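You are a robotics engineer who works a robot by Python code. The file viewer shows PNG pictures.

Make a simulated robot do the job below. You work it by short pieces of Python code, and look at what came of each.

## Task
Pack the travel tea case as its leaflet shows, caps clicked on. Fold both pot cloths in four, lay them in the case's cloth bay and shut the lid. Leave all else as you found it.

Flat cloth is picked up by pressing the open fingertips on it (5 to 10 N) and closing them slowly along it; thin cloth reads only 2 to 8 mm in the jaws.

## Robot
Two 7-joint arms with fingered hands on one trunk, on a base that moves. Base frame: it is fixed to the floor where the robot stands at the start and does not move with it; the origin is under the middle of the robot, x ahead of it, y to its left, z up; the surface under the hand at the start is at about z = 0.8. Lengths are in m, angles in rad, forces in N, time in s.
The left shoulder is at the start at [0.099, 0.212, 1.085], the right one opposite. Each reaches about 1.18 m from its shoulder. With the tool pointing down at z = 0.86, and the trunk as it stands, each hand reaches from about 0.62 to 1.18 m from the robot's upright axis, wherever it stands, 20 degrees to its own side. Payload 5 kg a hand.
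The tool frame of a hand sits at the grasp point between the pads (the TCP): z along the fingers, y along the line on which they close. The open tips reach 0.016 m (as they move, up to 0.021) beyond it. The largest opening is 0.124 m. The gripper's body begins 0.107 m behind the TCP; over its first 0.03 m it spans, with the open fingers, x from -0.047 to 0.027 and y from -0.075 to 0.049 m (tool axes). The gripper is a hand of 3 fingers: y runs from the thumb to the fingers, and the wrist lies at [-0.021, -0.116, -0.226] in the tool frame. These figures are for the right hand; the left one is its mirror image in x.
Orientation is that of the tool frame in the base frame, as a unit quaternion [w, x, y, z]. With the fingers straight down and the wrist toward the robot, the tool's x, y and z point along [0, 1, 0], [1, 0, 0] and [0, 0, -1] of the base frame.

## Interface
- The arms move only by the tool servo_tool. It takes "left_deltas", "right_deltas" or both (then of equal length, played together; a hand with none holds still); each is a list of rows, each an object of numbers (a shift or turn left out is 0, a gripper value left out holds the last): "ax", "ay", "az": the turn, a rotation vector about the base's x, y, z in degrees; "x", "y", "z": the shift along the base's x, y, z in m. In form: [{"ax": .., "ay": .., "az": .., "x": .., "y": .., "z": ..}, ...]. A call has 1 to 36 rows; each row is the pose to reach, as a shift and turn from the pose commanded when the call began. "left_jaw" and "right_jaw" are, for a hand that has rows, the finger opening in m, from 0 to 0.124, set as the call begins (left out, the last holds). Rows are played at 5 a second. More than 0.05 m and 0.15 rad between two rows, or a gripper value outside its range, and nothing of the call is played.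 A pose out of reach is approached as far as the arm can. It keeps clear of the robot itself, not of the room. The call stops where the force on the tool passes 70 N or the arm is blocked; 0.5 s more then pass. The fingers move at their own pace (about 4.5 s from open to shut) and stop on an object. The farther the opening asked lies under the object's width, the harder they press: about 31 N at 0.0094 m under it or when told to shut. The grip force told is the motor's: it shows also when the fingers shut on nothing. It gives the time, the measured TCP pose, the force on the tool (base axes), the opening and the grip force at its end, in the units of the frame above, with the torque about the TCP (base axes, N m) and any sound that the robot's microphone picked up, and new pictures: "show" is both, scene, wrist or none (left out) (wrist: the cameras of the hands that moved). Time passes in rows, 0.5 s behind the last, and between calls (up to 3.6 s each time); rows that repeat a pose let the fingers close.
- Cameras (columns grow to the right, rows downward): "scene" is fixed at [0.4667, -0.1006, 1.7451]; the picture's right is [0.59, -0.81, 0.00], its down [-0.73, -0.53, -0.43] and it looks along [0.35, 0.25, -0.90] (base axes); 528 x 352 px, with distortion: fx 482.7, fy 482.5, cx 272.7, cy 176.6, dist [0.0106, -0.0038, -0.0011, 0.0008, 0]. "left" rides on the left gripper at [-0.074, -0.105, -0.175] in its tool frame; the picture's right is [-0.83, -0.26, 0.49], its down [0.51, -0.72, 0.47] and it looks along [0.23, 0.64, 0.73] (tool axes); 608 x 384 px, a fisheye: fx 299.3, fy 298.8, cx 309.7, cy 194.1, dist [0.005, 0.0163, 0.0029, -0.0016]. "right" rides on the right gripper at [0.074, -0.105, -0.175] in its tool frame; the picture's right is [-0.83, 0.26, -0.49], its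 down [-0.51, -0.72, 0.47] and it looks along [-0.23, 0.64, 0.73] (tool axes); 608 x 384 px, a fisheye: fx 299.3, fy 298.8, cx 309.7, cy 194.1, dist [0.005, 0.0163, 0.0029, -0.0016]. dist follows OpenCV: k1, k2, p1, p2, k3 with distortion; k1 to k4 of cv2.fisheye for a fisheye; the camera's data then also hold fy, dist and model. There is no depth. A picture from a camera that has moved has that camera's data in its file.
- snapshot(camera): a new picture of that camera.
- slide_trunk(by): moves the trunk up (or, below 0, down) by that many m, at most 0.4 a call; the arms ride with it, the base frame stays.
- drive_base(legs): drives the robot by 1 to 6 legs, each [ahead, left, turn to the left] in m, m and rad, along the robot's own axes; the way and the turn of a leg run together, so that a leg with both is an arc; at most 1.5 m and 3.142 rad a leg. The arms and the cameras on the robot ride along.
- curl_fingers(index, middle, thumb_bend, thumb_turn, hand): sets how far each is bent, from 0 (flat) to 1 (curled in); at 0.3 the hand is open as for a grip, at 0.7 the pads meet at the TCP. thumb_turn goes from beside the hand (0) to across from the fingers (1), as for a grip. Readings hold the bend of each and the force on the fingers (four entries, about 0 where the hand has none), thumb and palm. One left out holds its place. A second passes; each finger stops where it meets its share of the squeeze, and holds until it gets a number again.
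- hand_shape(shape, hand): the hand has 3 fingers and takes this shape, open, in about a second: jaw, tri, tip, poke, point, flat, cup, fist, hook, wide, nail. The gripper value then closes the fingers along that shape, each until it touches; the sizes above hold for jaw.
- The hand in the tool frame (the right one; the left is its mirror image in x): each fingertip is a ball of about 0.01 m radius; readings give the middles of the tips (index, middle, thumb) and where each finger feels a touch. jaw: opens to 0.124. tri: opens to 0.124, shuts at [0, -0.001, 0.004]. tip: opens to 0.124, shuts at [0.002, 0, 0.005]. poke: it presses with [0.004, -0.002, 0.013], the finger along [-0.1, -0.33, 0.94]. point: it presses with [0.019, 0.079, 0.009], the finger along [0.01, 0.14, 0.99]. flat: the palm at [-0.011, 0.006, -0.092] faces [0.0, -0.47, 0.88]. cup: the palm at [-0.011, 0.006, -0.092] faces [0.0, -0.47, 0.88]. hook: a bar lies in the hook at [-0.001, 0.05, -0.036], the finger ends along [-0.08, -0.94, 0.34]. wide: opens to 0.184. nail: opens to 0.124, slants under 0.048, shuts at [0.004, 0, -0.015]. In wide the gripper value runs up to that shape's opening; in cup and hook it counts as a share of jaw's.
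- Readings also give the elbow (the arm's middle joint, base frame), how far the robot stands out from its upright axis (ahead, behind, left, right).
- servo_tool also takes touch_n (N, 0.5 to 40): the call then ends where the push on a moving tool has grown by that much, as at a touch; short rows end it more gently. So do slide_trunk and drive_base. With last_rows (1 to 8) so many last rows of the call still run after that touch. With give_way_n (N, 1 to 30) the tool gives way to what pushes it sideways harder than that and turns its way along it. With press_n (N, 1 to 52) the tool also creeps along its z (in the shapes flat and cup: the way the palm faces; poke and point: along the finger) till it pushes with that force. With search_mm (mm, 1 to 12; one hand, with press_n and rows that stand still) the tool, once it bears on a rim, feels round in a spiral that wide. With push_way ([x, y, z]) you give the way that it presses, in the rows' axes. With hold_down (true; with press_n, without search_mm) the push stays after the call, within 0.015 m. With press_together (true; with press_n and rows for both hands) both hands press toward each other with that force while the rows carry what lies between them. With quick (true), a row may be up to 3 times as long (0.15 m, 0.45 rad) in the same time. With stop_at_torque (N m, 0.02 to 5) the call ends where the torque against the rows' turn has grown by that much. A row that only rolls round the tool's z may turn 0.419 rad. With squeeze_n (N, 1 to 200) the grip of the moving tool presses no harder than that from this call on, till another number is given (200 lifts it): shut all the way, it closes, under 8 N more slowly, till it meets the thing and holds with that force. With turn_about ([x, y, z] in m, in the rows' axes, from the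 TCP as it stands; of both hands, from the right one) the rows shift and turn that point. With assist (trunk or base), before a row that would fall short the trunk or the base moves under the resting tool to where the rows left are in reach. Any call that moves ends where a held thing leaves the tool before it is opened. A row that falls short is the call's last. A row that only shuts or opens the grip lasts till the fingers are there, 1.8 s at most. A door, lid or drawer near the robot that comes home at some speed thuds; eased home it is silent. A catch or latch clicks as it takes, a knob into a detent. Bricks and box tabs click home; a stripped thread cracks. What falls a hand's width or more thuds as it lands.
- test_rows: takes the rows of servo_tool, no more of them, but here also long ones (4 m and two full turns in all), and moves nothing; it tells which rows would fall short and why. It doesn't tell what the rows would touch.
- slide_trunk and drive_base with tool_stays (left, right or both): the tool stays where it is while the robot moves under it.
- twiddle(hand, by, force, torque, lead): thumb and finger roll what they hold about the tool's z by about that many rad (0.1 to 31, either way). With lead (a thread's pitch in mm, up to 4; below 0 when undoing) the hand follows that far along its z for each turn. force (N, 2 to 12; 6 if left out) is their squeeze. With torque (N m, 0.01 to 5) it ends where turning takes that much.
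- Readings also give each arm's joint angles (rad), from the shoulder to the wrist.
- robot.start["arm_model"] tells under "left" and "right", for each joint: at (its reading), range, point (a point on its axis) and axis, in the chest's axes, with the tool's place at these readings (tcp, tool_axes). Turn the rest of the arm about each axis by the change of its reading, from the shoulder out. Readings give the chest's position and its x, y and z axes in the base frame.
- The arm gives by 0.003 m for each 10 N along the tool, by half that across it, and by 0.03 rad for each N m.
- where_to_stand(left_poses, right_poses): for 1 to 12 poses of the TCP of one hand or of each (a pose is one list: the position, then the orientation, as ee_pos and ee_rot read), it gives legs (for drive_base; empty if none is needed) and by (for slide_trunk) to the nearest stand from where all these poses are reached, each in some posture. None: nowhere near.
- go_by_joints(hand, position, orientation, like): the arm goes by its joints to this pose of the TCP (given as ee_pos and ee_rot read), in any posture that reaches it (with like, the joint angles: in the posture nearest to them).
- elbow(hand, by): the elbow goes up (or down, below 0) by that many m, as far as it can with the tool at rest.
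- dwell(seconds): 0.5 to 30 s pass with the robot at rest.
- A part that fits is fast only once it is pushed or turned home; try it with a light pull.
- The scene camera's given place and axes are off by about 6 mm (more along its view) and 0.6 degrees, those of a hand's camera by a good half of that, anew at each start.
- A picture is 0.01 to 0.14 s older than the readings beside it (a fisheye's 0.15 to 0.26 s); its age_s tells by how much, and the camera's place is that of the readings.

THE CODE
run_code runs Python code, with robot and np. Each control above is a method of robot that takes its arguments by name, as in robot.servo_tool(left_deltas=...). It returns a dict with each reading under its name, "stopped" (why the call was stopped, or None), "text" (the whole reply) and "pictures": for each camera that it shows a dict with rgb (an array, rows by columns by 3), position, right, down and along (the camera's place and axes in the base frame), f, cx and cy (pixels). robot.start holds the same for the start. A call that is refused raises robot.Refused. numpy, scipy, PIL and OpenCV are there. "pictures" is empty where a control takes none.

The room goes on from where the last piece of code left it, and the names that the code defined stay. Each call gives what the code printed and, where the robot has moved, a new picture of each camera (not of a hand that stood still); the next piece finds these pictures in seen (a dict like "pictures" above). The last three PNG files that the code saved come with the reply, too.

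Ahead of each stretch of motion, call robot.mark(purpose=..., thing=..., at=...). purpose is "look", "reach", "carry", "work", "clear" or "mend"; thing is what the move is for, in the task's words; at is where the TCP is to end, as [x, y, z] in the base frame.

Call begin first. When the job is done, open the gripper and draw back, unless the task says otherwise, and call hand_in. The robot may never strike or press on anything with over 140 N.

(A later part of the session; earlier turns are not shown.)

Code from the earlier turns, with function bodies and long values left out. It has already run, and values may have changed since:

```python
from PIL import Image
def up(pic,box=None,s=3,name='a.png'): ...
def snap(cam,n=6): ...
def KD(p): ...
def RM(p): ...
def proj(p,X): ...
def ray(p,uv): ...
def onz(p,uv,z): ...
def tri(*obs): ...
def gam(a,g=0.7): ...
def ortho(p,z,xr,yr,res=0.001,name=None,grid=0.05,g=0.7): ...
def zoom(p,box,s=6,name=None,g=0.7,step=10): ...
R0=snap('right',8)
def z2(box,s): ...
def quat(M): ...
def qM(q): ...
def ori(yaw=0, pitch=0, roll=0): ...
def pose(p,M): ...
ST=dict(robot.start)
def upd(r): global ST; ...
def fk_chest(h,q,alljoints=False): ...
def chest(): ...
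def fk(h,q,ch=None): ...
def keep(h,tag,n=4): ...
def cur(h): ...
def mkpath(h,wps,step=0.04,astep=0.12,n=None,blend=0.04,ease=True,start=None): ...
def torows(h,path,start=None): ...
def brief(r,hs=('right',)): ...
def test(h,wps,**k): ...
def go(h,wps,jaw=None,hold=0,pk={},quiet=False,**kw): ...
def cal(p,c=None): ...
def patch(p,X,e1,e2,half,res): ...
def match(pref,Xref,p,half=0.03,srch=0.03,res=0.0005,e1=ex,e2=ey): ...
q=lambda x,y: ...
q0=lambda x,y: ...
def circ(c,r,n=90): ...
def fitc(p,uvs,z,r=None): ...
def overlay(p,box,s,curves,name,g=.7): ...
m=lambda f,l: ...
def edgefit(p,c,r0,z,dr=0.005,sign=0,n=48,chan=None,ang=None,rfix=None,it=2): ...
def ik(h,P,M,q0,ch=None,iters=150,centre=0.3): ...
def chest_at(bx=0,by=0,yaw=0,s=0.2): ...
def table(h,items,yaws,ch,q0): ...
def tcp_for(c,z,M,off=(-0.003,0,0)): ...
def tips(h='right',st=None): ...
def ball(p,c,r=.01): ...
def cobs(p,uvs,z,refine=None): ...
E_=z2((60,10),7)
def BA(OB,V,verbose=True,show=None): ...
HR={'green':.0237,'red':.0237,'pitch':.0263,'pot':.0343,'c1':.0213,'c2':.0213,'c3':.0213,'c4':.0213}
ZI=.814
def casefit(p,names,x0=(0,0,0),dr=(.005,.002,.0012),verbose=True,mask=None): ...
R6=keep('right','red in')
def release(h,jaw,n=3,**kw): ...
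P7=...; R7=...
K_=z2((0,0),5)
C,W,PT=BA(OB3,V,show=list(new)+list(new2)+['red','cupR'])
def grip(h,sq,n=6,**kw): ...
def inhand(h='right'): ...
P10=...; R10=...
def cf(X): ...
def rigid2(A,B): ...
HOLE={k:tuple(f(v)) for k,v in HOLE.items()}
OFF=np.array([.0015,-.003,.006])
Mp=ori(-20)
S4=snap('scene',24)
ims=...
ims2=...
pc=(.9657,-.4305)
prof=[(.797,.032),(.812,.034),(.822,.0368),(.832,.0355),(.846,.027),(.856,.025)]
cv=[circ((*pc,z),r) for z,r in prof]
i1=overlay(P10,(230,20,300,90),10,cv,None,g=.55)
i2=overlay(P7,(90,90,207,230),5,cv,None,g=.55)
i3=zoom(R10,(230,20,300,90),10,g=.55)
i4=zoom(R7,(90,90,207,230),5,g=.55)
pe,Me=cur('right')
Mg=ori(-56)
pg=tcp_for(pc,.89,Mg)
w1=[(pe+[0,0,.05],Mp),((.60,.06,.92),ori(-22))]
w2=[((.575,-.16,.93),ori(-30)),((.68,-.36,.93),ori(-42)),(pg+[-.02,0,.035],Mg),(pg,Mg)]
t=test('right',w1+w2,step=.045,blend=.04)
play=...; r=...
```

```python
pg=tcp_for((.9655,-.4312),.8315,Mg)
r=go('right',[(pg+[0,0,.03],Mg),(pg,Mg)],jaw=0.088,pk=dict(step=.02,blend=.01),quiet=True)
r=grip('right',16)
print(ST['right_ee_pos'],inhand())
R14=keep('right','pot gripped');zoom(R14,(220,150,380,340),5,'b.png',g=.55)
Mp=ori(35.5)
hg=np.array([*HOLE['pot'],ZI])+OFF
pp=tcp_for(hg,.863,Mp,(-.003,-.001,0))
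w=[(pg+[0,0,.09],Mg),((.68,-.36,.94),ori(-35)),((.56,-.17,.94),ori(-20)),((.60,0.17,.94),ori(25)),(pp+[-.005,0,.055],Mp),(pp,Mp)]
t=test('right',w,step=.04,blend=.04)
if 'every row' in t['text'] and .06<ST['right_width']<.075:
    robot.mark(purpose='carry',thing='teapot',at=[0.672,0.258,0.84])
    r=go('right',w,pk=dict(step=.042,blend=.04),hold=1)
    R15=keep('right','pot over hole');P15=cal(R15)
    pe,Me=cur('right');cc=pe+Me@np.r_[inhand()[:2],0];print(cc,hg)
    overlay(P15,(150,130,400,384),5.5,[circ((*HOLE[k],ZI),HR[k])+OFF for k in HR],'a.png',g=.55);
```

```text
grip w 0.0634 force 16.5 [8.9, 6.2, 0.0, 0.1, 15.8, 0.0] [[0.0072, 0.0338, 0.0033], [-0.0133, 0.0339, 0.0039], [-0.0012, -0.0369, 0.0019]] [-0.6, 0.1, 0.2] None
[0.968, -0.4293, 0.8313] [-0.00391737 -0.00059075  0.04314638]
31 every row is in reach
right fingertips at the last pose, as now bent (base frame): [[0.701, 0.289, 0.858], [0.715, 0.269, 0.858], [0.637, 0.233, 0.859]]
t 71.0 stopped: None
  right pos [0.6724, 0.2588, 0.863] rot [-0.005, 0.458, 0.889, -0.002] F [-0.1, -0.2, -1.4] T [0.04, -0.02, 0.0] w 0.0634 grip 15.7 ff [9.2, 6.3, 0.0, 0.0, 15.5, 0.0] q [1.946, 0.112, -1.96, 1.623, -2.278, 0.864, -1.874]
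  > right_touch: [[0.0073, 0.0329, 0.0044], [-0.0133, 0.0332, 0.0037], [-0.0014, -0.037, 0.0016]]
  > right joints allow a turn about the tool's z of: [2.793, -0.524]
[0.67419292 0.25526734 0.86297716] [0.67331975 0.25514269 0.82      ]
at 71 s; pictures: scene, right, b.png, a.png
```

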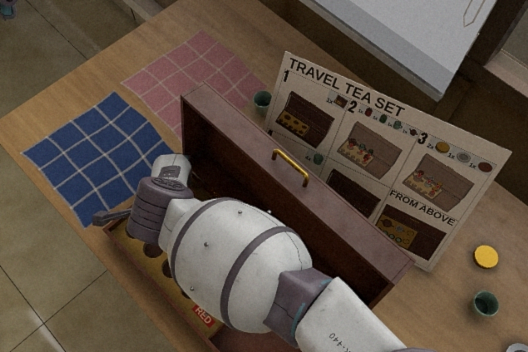

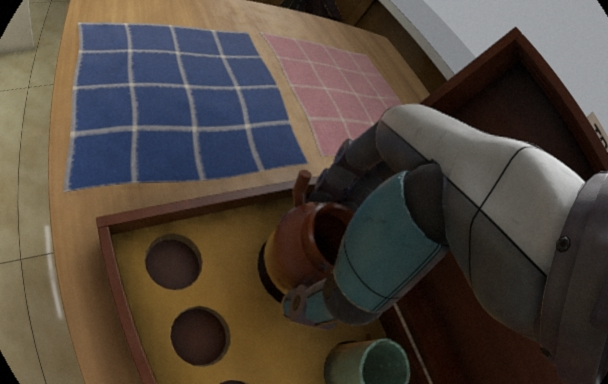

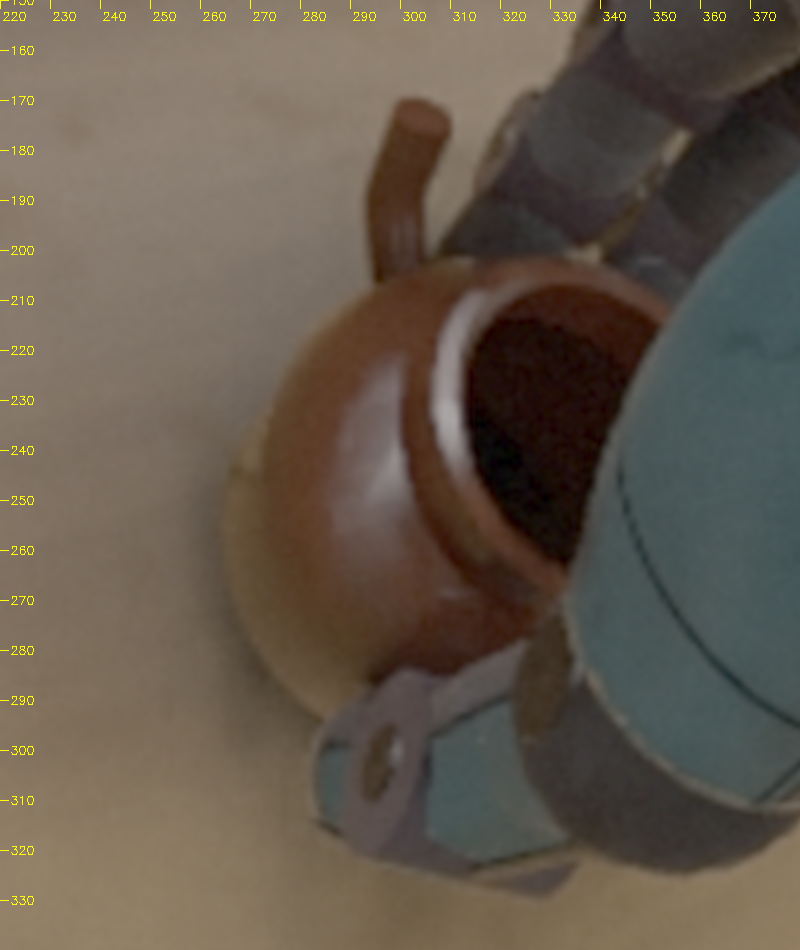

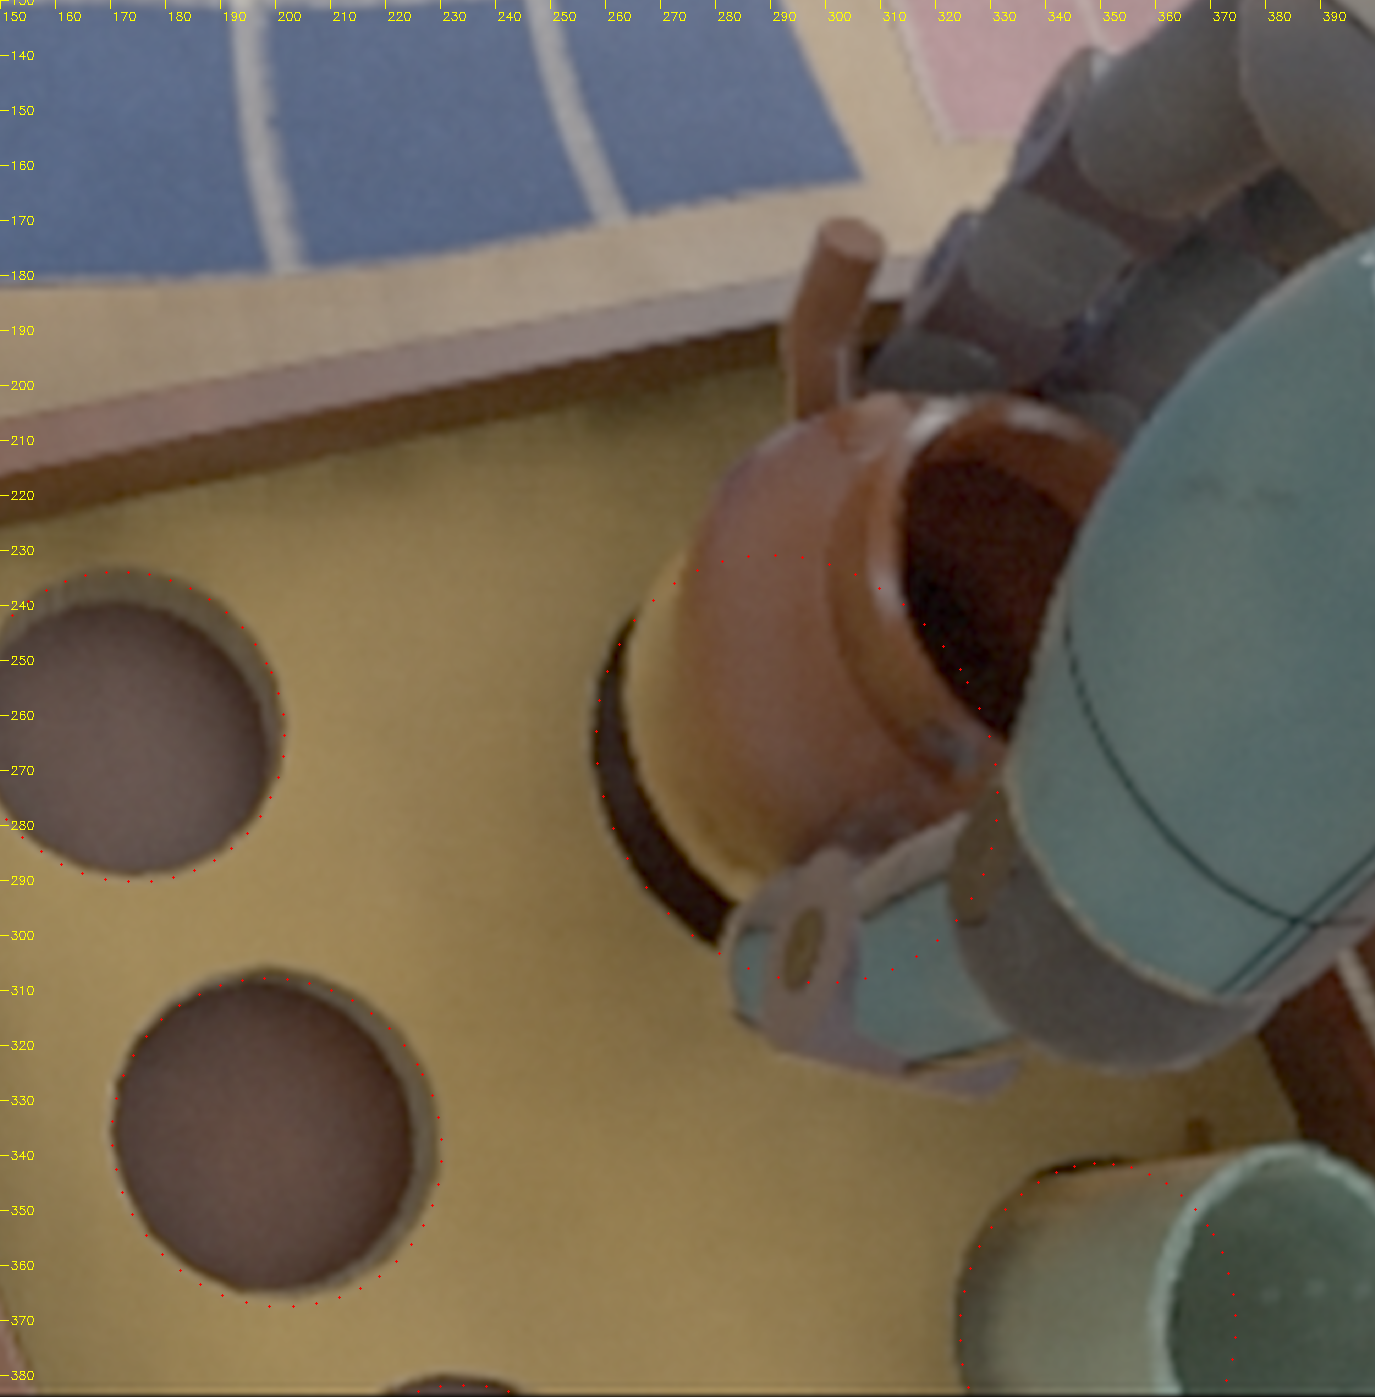

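```python
L_=z2((150,130),5.5)
Tc=casefit(P15,['c1','c2'],OFF,dr=(.002,.0012));hh=Tc([*HOLE['pot'],ZI]);print(hh)
print(fitc(P15,m(L_,[(636,607),(602,670),(590,740),(602,815),(640,888),(715,950)]),hh[2],.0345))
base=m(L_,[(642,615),(624,680),(630,750),(660,825),(700,875),(735,902)])
for dz in(-.036,-.034,-.032):print(dz,fitc(P15,base,pe[2]+dz),fitc(P15,base,pe[2]+dz,.0325))
rim=m(L_,[(1115,470),(1050,430),(985,422),(930,445),(903,510),(908,590),(945,675),(1005,740)])
for dz in(.024,.026,.028):print(dz,fitc(P15,rim,pe[2]+dz))
print('spout',onz(P15,L_(851,238),pe[2]+.015))
```

```text
casefit mm [ 2.3 -2.1  5.1] deg [-0.02 -0.12  0.11] n 80 med 0.62
[0.6739523  0.25617838 0.81921879]
(array([0.6732, 0.2559, 0.8192]), 0.0345, np.float64(0.3))
-0.036 (array([0.6756, 0.2586, 0.827 ]), np.float64(0.0327), np.float64(0.1)) (array([0.6753, 0.2587, 0.827 ]), 0.0325, np.float64(0.1))
-0.034 (array([0.6743, 0.2586, 0.829 ]), np.float64(0.0324), np.float64(0.1)) (array([0.6744, 0.2586, 0.829 ]), 0.0325, np.float64(0.1))
-0.032 (array([0.673 , 0.2586, 0.831 ]), np.float64(0.0321), np.float64(0.1)) (array([0.6735, 0.2585, 0.831 ]), 0.0325, np.float64(0.1))
0.024 (array([0.6753, 0.2586, 0.887 ]), np.float64(0.0218), np.float64(0.8))
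0.026 (array([0.6735, 0.2586, 0.889 ]), np.float64(0.0215), np.float64(0.8))
0.028 (array([0.6717, 0.2586, 0.891 ]), np.float64(0.0212), np.float64(0.8))
spout [0.68538053 0.31213639 0.878     ]
at 71 s; pictures: none, as the robot has not moved
```

```python
pe,Me=cur('right');p1=pe+[-.0005,-.0024,-.005]
r=go('right',[(p1,Mp),((p1[0],p1[1],.833),Mp)],pk=dict(step=.005,blend=0,ease=False),touch_n=4)
R16=keep('right','pot in');zoom(R16,(180,130,400,350),5,'a.png',g=.55);
```

```text
t 73.1 stopped: stopped in row 7 (right hand): the force on the tool changed by as much as was asked; the commanded pose now lies on the row's line, as far along as the tool got
  right pos [0.6719, 0.2562, 0.8388] rot [0.001, 0.459, 0.889, 0.001] F [-0.3, -0.3, 0.0] T [0.14, -0.06, -0.03] w 0.0637 grip 16.3 ff [11.0, 7.2, 0.1, 0.1, 16.0, 0.0] q [1.911, 0.11, -1.976, 1.611, -2.34, 0.857, -1.848]
  > right_touch: [[0.0076, 0.0362, 0.0066], [-0.0139, 0.0342, 0.0042], [-0.0007, -0.0369, 0.002]]
  > right joints allow a turn about the tool's z of: [2.618, -0.524]
  > stopped in row 7 (right hand): the force on the tool changed by as much as was asked; the commanded pose now lies on the row's line, as far along as the tool got
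at 73 s; pictures: scene, right, a.png
```

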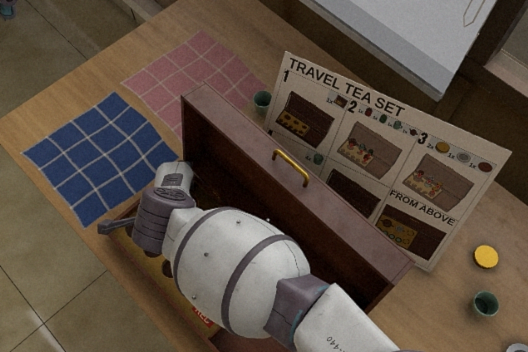

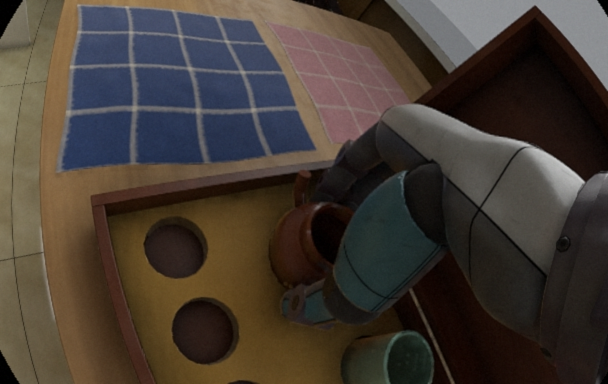

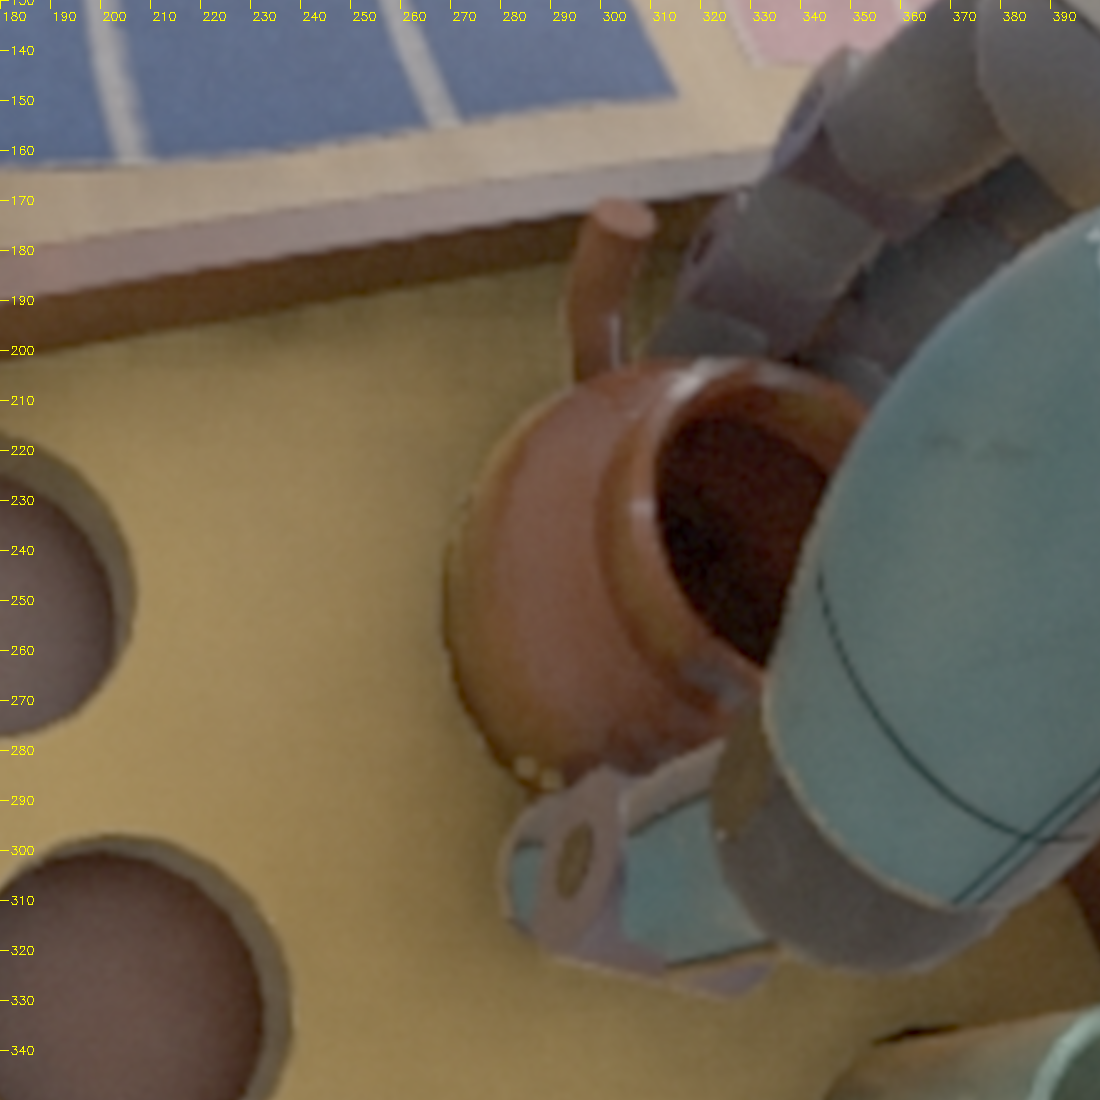

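```python
robot.mark(purpose='clear',thing='teapot',at=[0.665,0.25,0.91])
pe,Me=cur('right');ty=Me[:,1]
r=play('right',[(pe-.001*ty,Mp),(pe-.0012*ty+[0,0,.001],Mp),(pe-.0012*ty+[0,0,.008],Mp),(pe-.001*ty+[0,0,.025],Mp),(pe-.001*ty+[0,0,.05],Mp),(pe+[-.012,-.01,.07],ori(32))],jaw=.072);brief(r)
Mg=ori(-30);c2=(.6236,-.5300)
pg=tcp_for(c2,.85,Mg)
w=[((.585,.08,.925),ori(5)),((.575,-.2,.925),ori(-25)),((.61,-.45,.90),Mg),(pg+[0,0,.015],Mg),(pg,Mg)]
t=test('right',w,step=.045,blend=.04)
if 'every row' in t['text']:
    robot.mark(purpose='reach',thing='gold cap',at=[.625,-.527,.812])
    r=go('right',w,pk=dict(step=.045,blend=.04),hold=1,jaw=.068)
    R17=keep('right','cap2 above');P17=cal(R17);S6=keep('scene','pot in',8)
    print(edgefit(P17,c2,.0238,.810,.004))
    overlay(P17,(220,170,380,340),6,[circ((*c2,.810),.0238),circ((*c2,.797),.0238)],'a.png',g=.55);zoom(S6,(90,150,310,352),5,'b.png')
```

```text
t 74.8 stopped: None
  right pos [0.6599, 0.2463, 0.9084] rot [0.001, 0.482, 0.876, 0.002] F [0.1, 0.0, 0.2] T [-0.01, 0.02, 0.0] w 0.0733 grip 0.1 ff [0.0, 0.0, 0.0, 0.0, 0.0, 0.1] q [1.998, 0.148, -1.923, 1.723, -2.274, 0.958, -1.806]
  > right joints allow a turn about the tool's z of: [5.411, -0.698]
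21 every row is in reach
right fingertips at the last pose, as now bent (base frame): [[0.669, -0.544, 0.845], [0.657, -0.563, 0.845], [0.584, -0.504, 0.846]]
t 79.5 stopped: None
  right pos [0.6251, -0.5282, 0.85] rot [-0.003, 0.867, 0.498, -0.002] F [0.0, -0.2, 0.1] T [0.04, 0.01, 0.02] w 0.0675 grip 0.0 ff [0.0, 0.0, 0.0, 0.0, 0.0, 0.0] q [2.094, 1.405, -2.178, 1.96, -2.475, 0.946, -1.634]
  > right joints allow a turn about the tool's z of: [5.236, -0.698]
(array([ 0.6225, -0.5301,  0.81  ]), 0.023, 0.41)
at 80 s; pictures: scene, right, a.png, b.png
```

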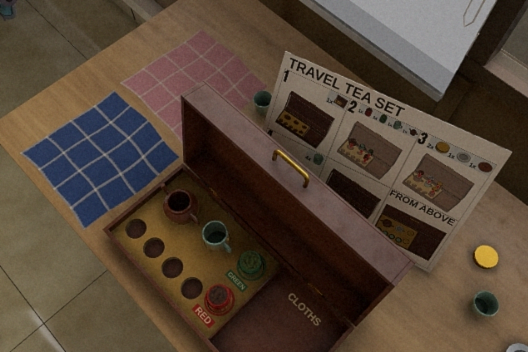

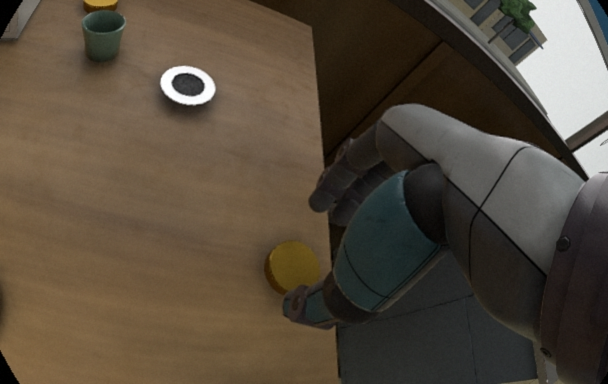

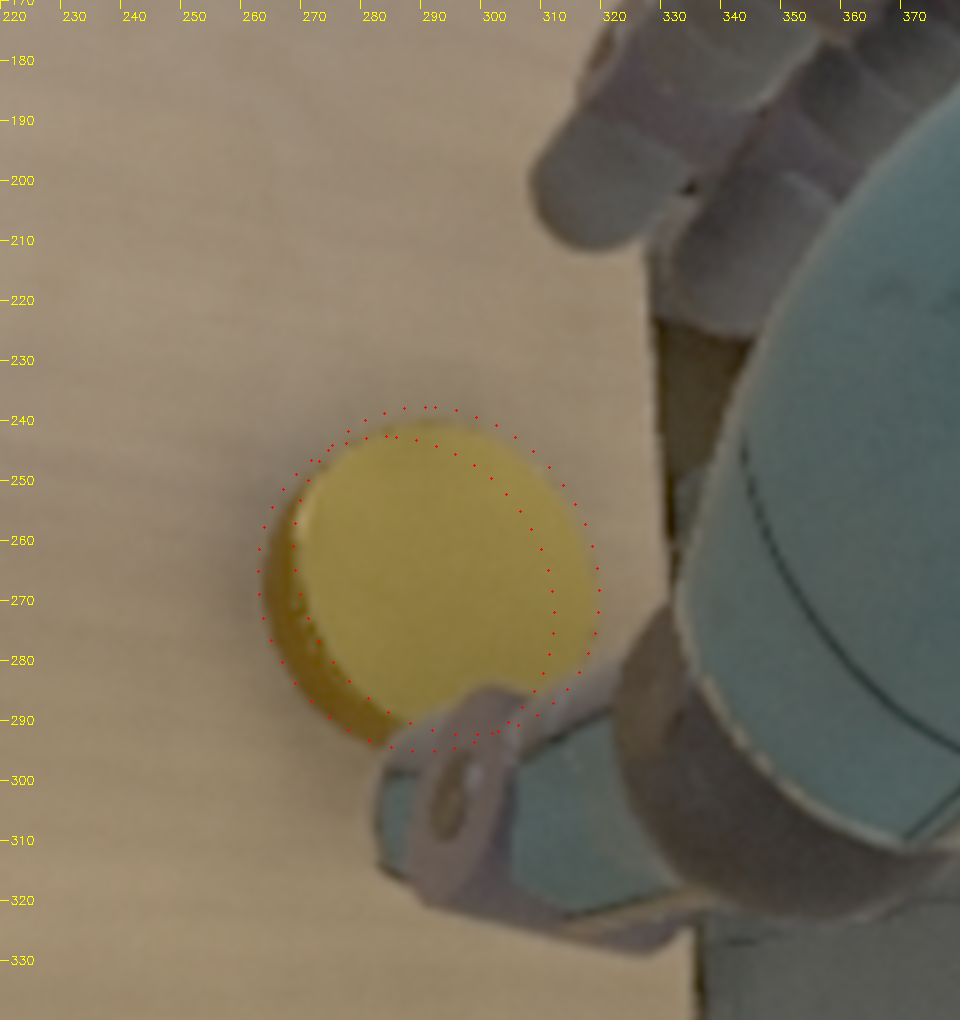

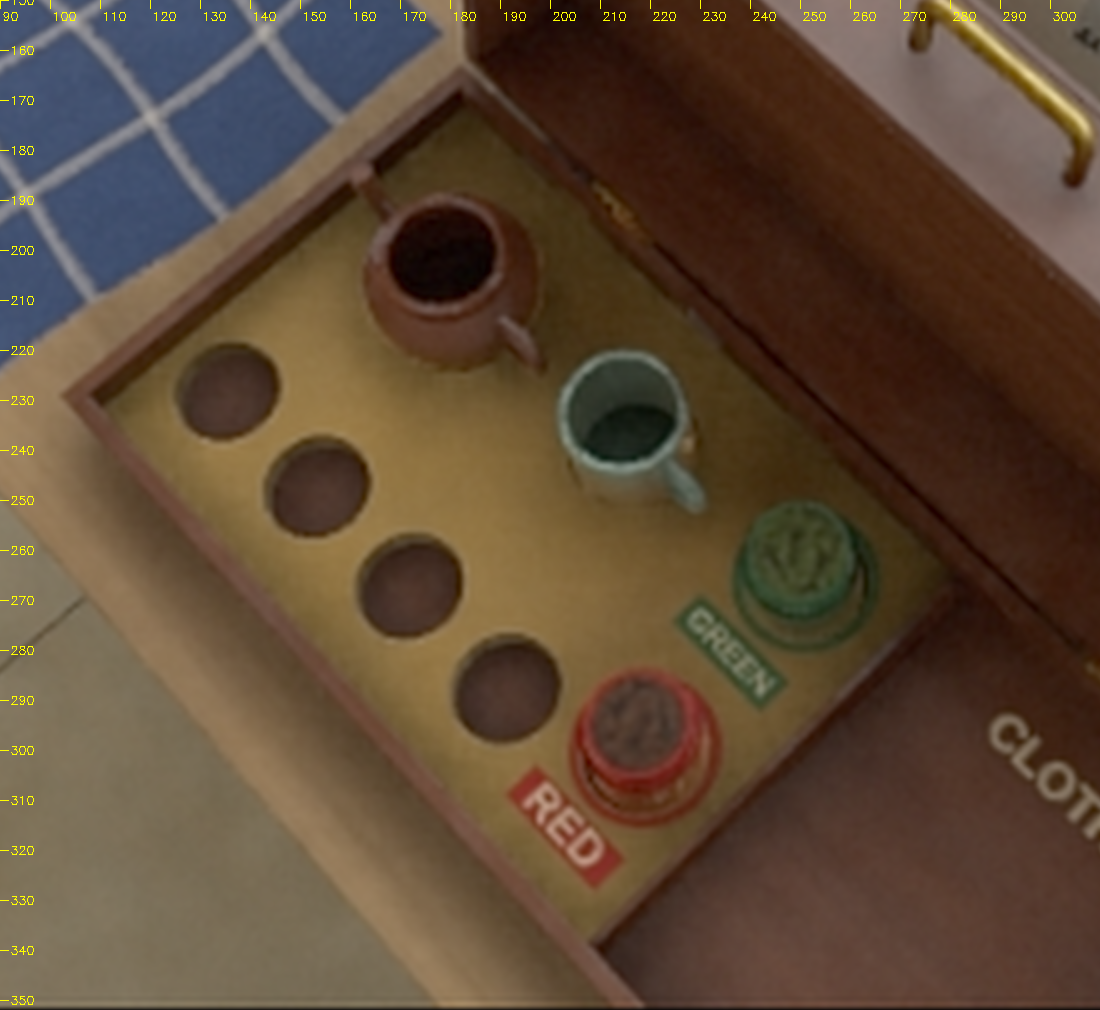

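```python
pg=tcp_for((.6225,-.5302),.822,Mg,(-.0035,0,0))
r=go('right',[(pg+[0,0,.012],Mg),(pg,Mg)],jaw=0.058,pk=dict(step=.015,blend=.005,ease=False),quiet=True)
r=go('right',[(pg-[0,0,.014],Mg)],pk=dict(step=.002,ease=False),touch_n=2)
print(tips())
```

```text
t 81.9 stopped: stopped in row 5 (right hand): the force on the tool changed by as much as was asked; the commanded pose now lies on the row's line, as far along as the tool got
  right pos [0.6246, -0.5272, 0.8168] rot [0.002, 0.865, 0.502, 0.002] F [-0.1, 0.0, 0.6] T [0.02, -0.01, -0.01] w 0.0579 grip 0.0 ff [0.0, 0.1, 0.0, 0.0, 0.5, 0.1] q [1.95, 1.382, -2.103, 1.93, -2.557, 0.904, -1.573]
  > right_touch: [-, -, [0.005, -0.0451, 0.0165]]
  > right joints allow a turn about the tool's z of: [5.236, -0.698]
  > stopped in row 5 (right hand): the force on the tool changed by as much as was asked; the commanded pose now lies on the row's line, as far along as the tool got
[[ 0.66294095 -0.53977027  0.81212777]
 [ 0.6514939  -0.55960401  0.81199398]
 [ 0.58986285 -0.50780703  0.8133819 ]]
at 82 s; pictures: scene, right
```

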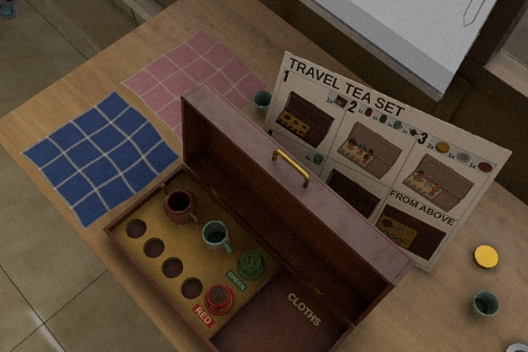

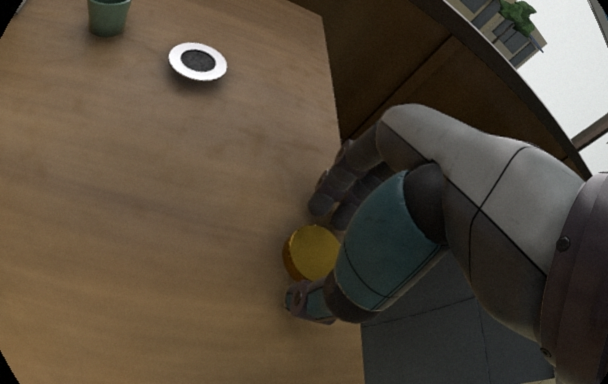

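```python
R18=keep('right','cap2 around');P18=cal(R18)
zoom(R18,(260,180,370,330),7,'a.png',g=.5)
P3=W['R3']
top=m(E_,[(1190,490),(1215,445),(1275,428),(1370,460),(1424,535),(1400,582),(1335,597),(1240,565)])
ct,rt,_=fitc(P3,top,.8102);print(ct,rt)
for z in(.794,.796,.798,.8):print(z,fitc(P3,m(E_,[(1180,545),(1205,590),(1260,625),(1330,639),(1380,622)]),z,rt))
```

```text
[ 0.6238 -0.531   0.8102] 0.0239
0.794 (array([ 0.6257, -0.5369,  0.794 ]), np.float64(0.0239), np.float64(0.6))
0.796 (array([ 0.6249, -0.5348,  0.796 ]), np.float64(0.0239), np.float64(0.7))
0.798 (array([ 0.6242, -0.5326,  0.798 ]), np.float64(0.0239), np.float64(0.7))
0.8 (array([ 0.6234, -0.5304,  0.8   ]), np.float64(0.0239), np.float64(0.8))
at 82 s; pictures: a.png
```

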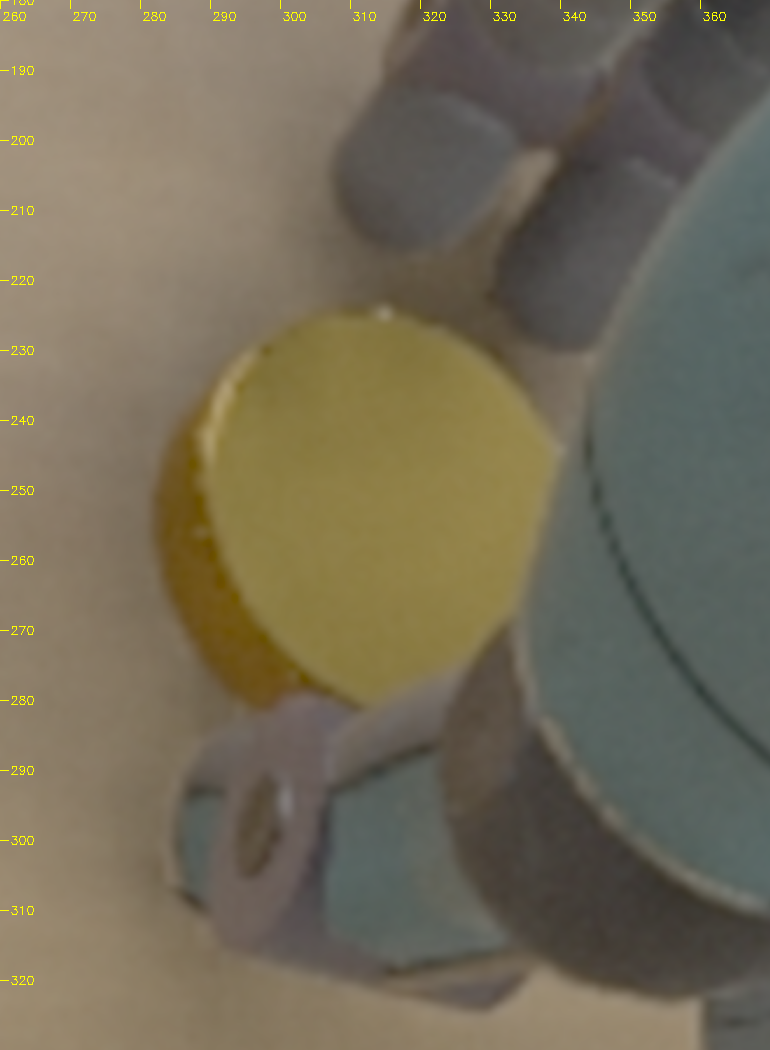

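```python
r=grip('right',9,n=6,press_n=3);brief(r);print(r['right_fingertips'],inhand())
R19=keep('right','cap2 gripped');zoom(R19,(260,180,370,330),7,'a.png',g=.5);
```

```text
grip w 0.0394 force 8.4 [5.5, 3.6, 0.1, 0.1, 8.2, 0.0] [[0.0069, 0.0232, 0.0084], [-0.0134, 0.0196, 0.0057], [0.0, -0.0244, 0.0047]] [0.0, -0.4, 2.6] None
t 84.2 stopped: None
  right pos [0.6242, -0.5268, 0.8168] rot [0.003, 0.865, 0.502, 0.002] F [0.0, -0.4, 2.6] T [0.03, -0.07, 0.01] w 0.0394 grip 8.4 ff [5.5, 3.6, 0.1, 0.1, 8.2, 0.0] q [1.948, 1.384, -2.103, 1.932, -2.56, 0.904, -1.569]
  > left_mean force: [0.0, -0.24, -0.05]
  > right_mean force: [-0.31, -0.25, 2.81]
  > right_touch: [[0.0069, 0.0232, 0.0084], [-0.0134, 0.0196, 0.0057], [0.0, -0.0244, 0.0047]]
  > right joints allow a turn about the tool's z of: [5.236, -0.698]
[[0.0084, 0.0284, 0.0054], [-0.0155, 0.0277, 0.0052], [0.0003, -0.0304, 0.0033]] [-2.72771943e-03 -2.50080377e-05  3.05255175e-02]
at 84 s; pictures: scene, right, a.png
```

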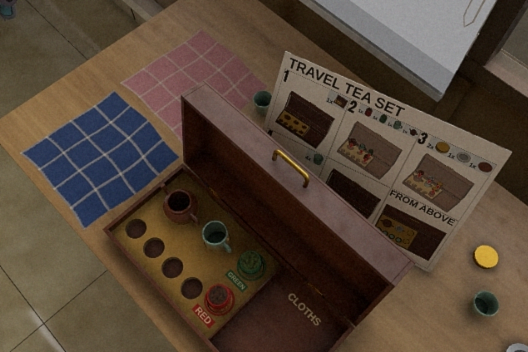

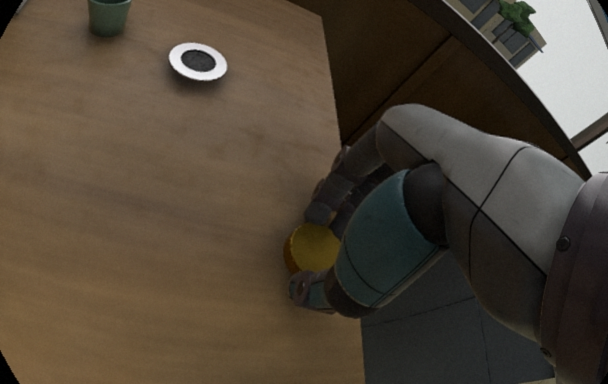

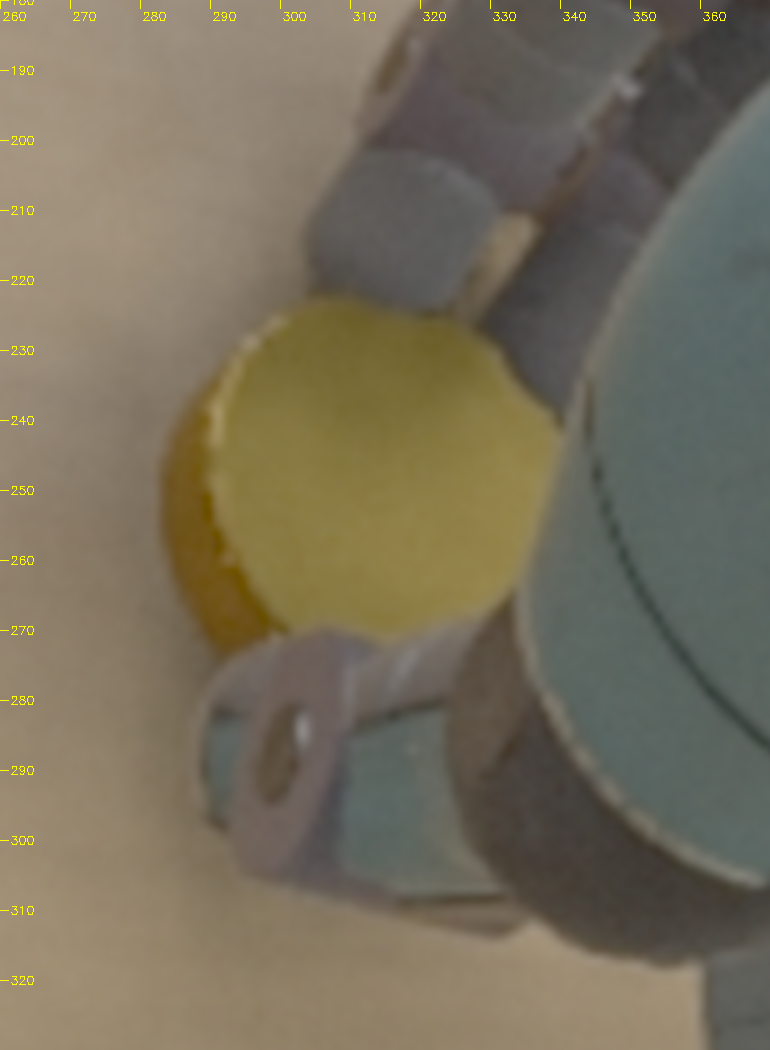

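```python
robot.mark(purpose='carry',thing='gold cap',at=[0.573,0.077,0.87])
pe,Me=cur('right');Mp=ori(-25)
hg=np.array([*HOLE['red'],ZI])+OFF
pp=tcp_for(hg,.89,Mp,(-.0027,0,0))
p0=mkpath('right',[(pe+[0,0,.03],Mg)],step=.01,ease=False)
w=[(pe+[-.005,0.02,.085],Mg),((.575,-.2,.925),ori(-28)),(pp+[0,-.01,.035],Mp),(pp,Mp)]
p1=mkpath('right',w,step=.04,blend=.035,start=p0[-1])
r=play('right',p0+p1+p1[-1:]);brief(r)
R20=keep('right','cap over red');P20=cal(R20)
Tc=casefit(P20,['c1','c2','c3','c4'],OFF,dr=(.003,.0012));hh=Tc([*HOLE['red'],ZI]);print(hh)
pe,Me=cur('right');cc=pe+Me@np.r_[inhand()[:2],0];print(cc)
overlay(P20,(240,180,380,330),8,[Tc(circ((*HOLE[k],ZI),HR[k])) for k in HR]+[circ((*hh[:2],.8625),.0198)],'a.png',g=.55);
```

```text
t 89.4 stopped: None
  right pos [0.573, 0.0775, 0.8887] rot [-0.002, 0.846, 0.534, -0.001] F [-0.4, -0.1, 0.0] T [0.03, -0.05, 0.02] w 0.0384 grip 8.7 ff [4.2, 3.0, 0.1, 0.0, 7.2, 0.0] q [1.871, 0.291, -1.866, 2.051, -2.304, 1.745, -0.878]
  > right_touch: [[0.0057, 0.0208, 0.0046], [-0.0132, 0.0197, 0.0051], [0.0015, -0.0229, 0.0044]]
  > right joints allow a turn about the tool's z of: [4.363, -1.745]
casefit mm [ 1.3 -3.   7.1] deg [-0.86 -2.06 -0.4 ] n 154 med 0.43
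[0.57132206 0.0749165  0.82155854]
[0.57131853 0.07577386 0.88870244]
at 89 s; pictures: scene, right, a.png
```

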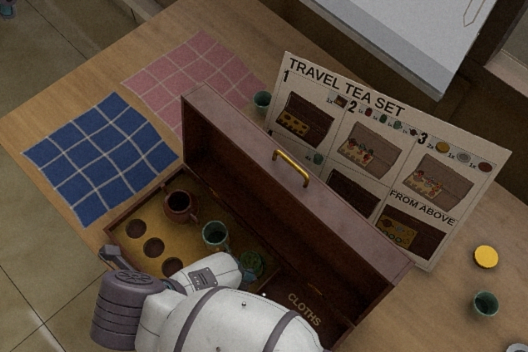

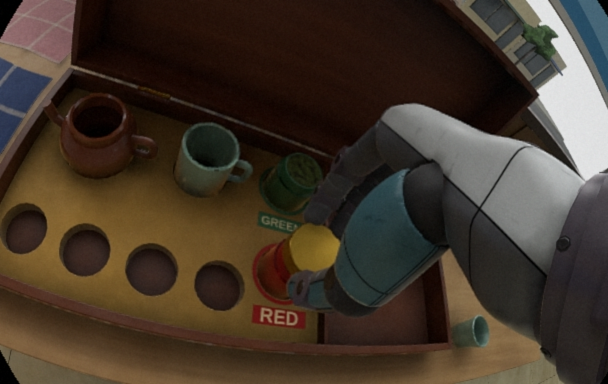

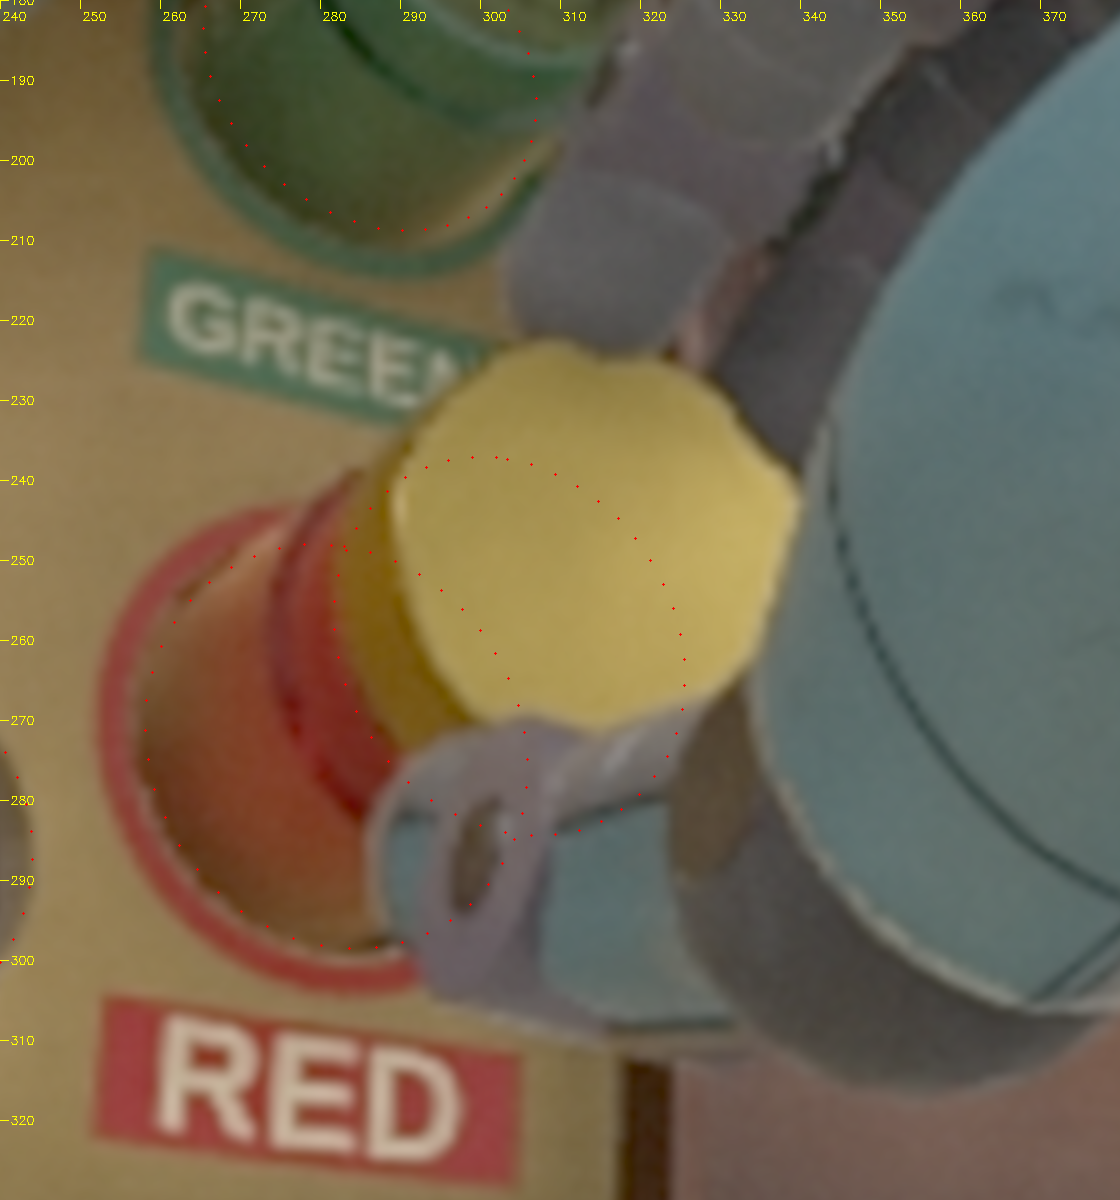

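```python
N_=z2((240,180),8)
print('ring',fitc(P20,m(N_,[(285,505),(200,528),(125,600),(97,700),(110,805),(165,905),(255,972),(345,995),(410,985)]),.8205))
sh=m(N_,[(352,478),(300,530),(272,600),(280,690),(315,760),(362,812)])
print('shoulder',fitc(P20,sh,.8514),fitc(P20,sh,.8514,.0225))
top=m(N_,[(560,339),(505,347),(440,395),(398,470),(400,560),(430,650),(480,712),(790,490),(730,397),(680,362)])
print('cap top',fitc(P20,top,pe[2]-.005),fitc(P20,top,pe[2]-.005,.0235))
bot=m(N_,[(385,445),(348,500),(333,570),(338,640),(365,705),(397,748)])
print('cap bottom',fitc(P20,bot,pe[2]-.0165),fitc(P20,bot,pe[2]-.0165,.0235))
# same shoulder fit in the picture taken when the caddy was set down, against its tea disc
a6b=z2((180,130),5);P6=cal(R6)
sh6=m(a6b,[(650,432),(615,480),(605,540),(622,610),(660,670),(690,692)]);tea6=m(a6b,[(835,455),(795,428),(750,418),(700,432),(672,480),(668,535),(690,592),(730,637),(765,657)])
print(fitc(P6,sh6,.8514,.0225),fitc(P6,tea6,.8624))
```

```text
ring (array([0.5715, 0.0752, 0.8205]), np.float64(0.0291), np.float64(0.2))
shoulder (array([0.5734, 0.0747, 0.8514]), np.float64(0.0216), np.float64(0.2)) (array([0.5733, 0.0736, 0.8514]), 0.0225, np.float64(0.3))
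cap top (array([0.5731, 0.0753, 0.8837]), np.float64(0.0228), np.float64(0.6)) (array([0.5724, 0.0748, 0.8837]), 0.0235, np.float64(1.3))
cap bottom (array([0.5714, 0.0779, 0.8722]), np.float64(0.0215), np.float64(0.1)) (array([0.5713, 0.0757, 0.8722]), 0.0235, np.float64(0.4))
(array([0.5628, 0.0798, 0.8514]), 0.0225, np.float64(0.5)) (array([0.5623, 0.0806, 0.8624]), np.float64(0.0182), np.float64(0.2))
at 89 s; pictures: none, as the robot has not moved
```

```python
pe,Me=cur('right');p1=pe+[.0007,-.001,-.004]
r=go('right',[(p1,Mp),((p1[0],p1[1],.866),Mp)],pk=dict(step=.003,blend=0,ease=False),touch_n=3)
R21=keep('right','cap on red');zoom(R21,(240,180,380,330),7,'a.png',g=.55);
```

```text
t 91.6 stopped: stopped in row 8 (right hand): the force on the tool changed by as much as was asked; the commanded pose now lies on the row's line, as far along as the tool got
  right pos [0.5741, 0.0766, 0.8715] rot [-0.002, 0.843, 0.537, -0.001] F [0.0, 0.0, -0.1] T [0.02, -0.01, 0.01] w 0.0403 grip 8.7 ff [4.9, 3.4, 0.0, 0.1, 7.7, 0.0] q [1.855, 0.29, -1.888, 2.037, -2.332, 1.723, -0.88]
  > right_touch: [[0.0045, 0.0204, 0.0046], [-0.0122, 0.0203, 0.0039], [0.0, -0.0236, 0.0026]]
  > right joints allow a turn about the tool's z of: [4.363, -1.745]
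  > stopped in row 8 (right hand): the force on the tool changed by as much as was asked; the commanded pose now lies on the row's line, as far along as the tool got
at 92 s; pictures: scene, right, a.png
```

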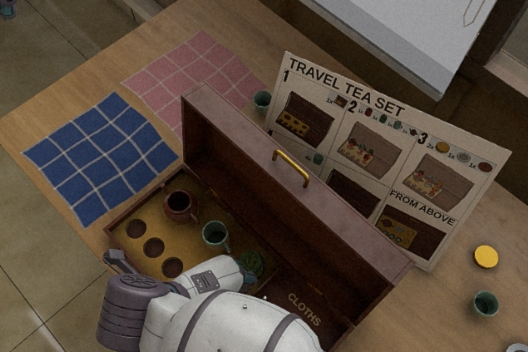

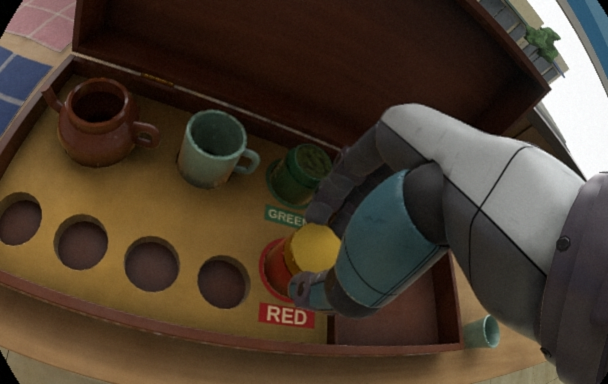

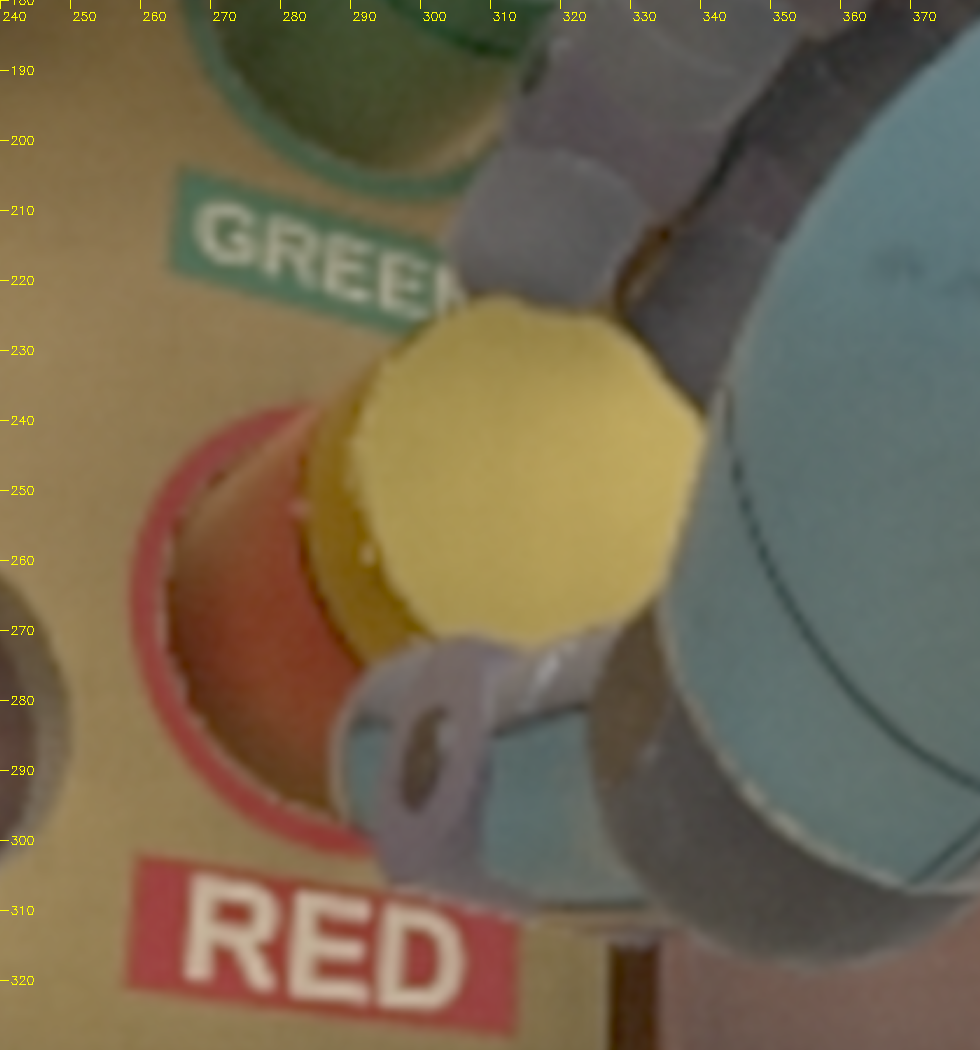

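```python
robot.mark(purpose='work',thing='gold cap on the red caddy',at=[0.574,0.0766,0.868])
pe,Me=cur('right')
path=[(pe-[0,0,.0005],Mp)]*2+[(pe-[0,0,d],Mp) for d in np.arange(.002,.0125,.002)]
r=play('right',path,jaw=0.0,squeeze_n=28,touch_n=32);brief(r);print(r['right_fingertips'])
R22=keep('right','cap pressed red');zoom(R22,(240,180,380,330),7,'a.png',g=.55);
```

```text
t 93.4 stopped: None
  right pos [0.5743, 0.0766, 0.8663] rot [0.003, 0.843, 0.537, 0.001] F [-0.6, -0.7, 17.2] T [-0.09, -0.1, -0.03] w 0.0371 grip 28.1 ff [16.3, 11.4, 0.1, 0.0, 27.0, 0.0] q [1.848, 0.283, -1.899, 2.03, -2.346, 1.726, -0.874]
  > right_touch: [[0.0063, 0.0205, 0.0031], [-0.0127, 0.0205, 0.0045], [-0.0006, -0.0231, 0.0021]]
  > right joints allow a turn about the tool's z of: [4.363, -1.92]
  > heard: snap
[[0.0087, 0.0263, 0.0037], [-0.0145, 0.0265, 0.0035], [-0.0004, -0.03, 0.0032]]
at 93 s; pictures: scene, right, a.png
```

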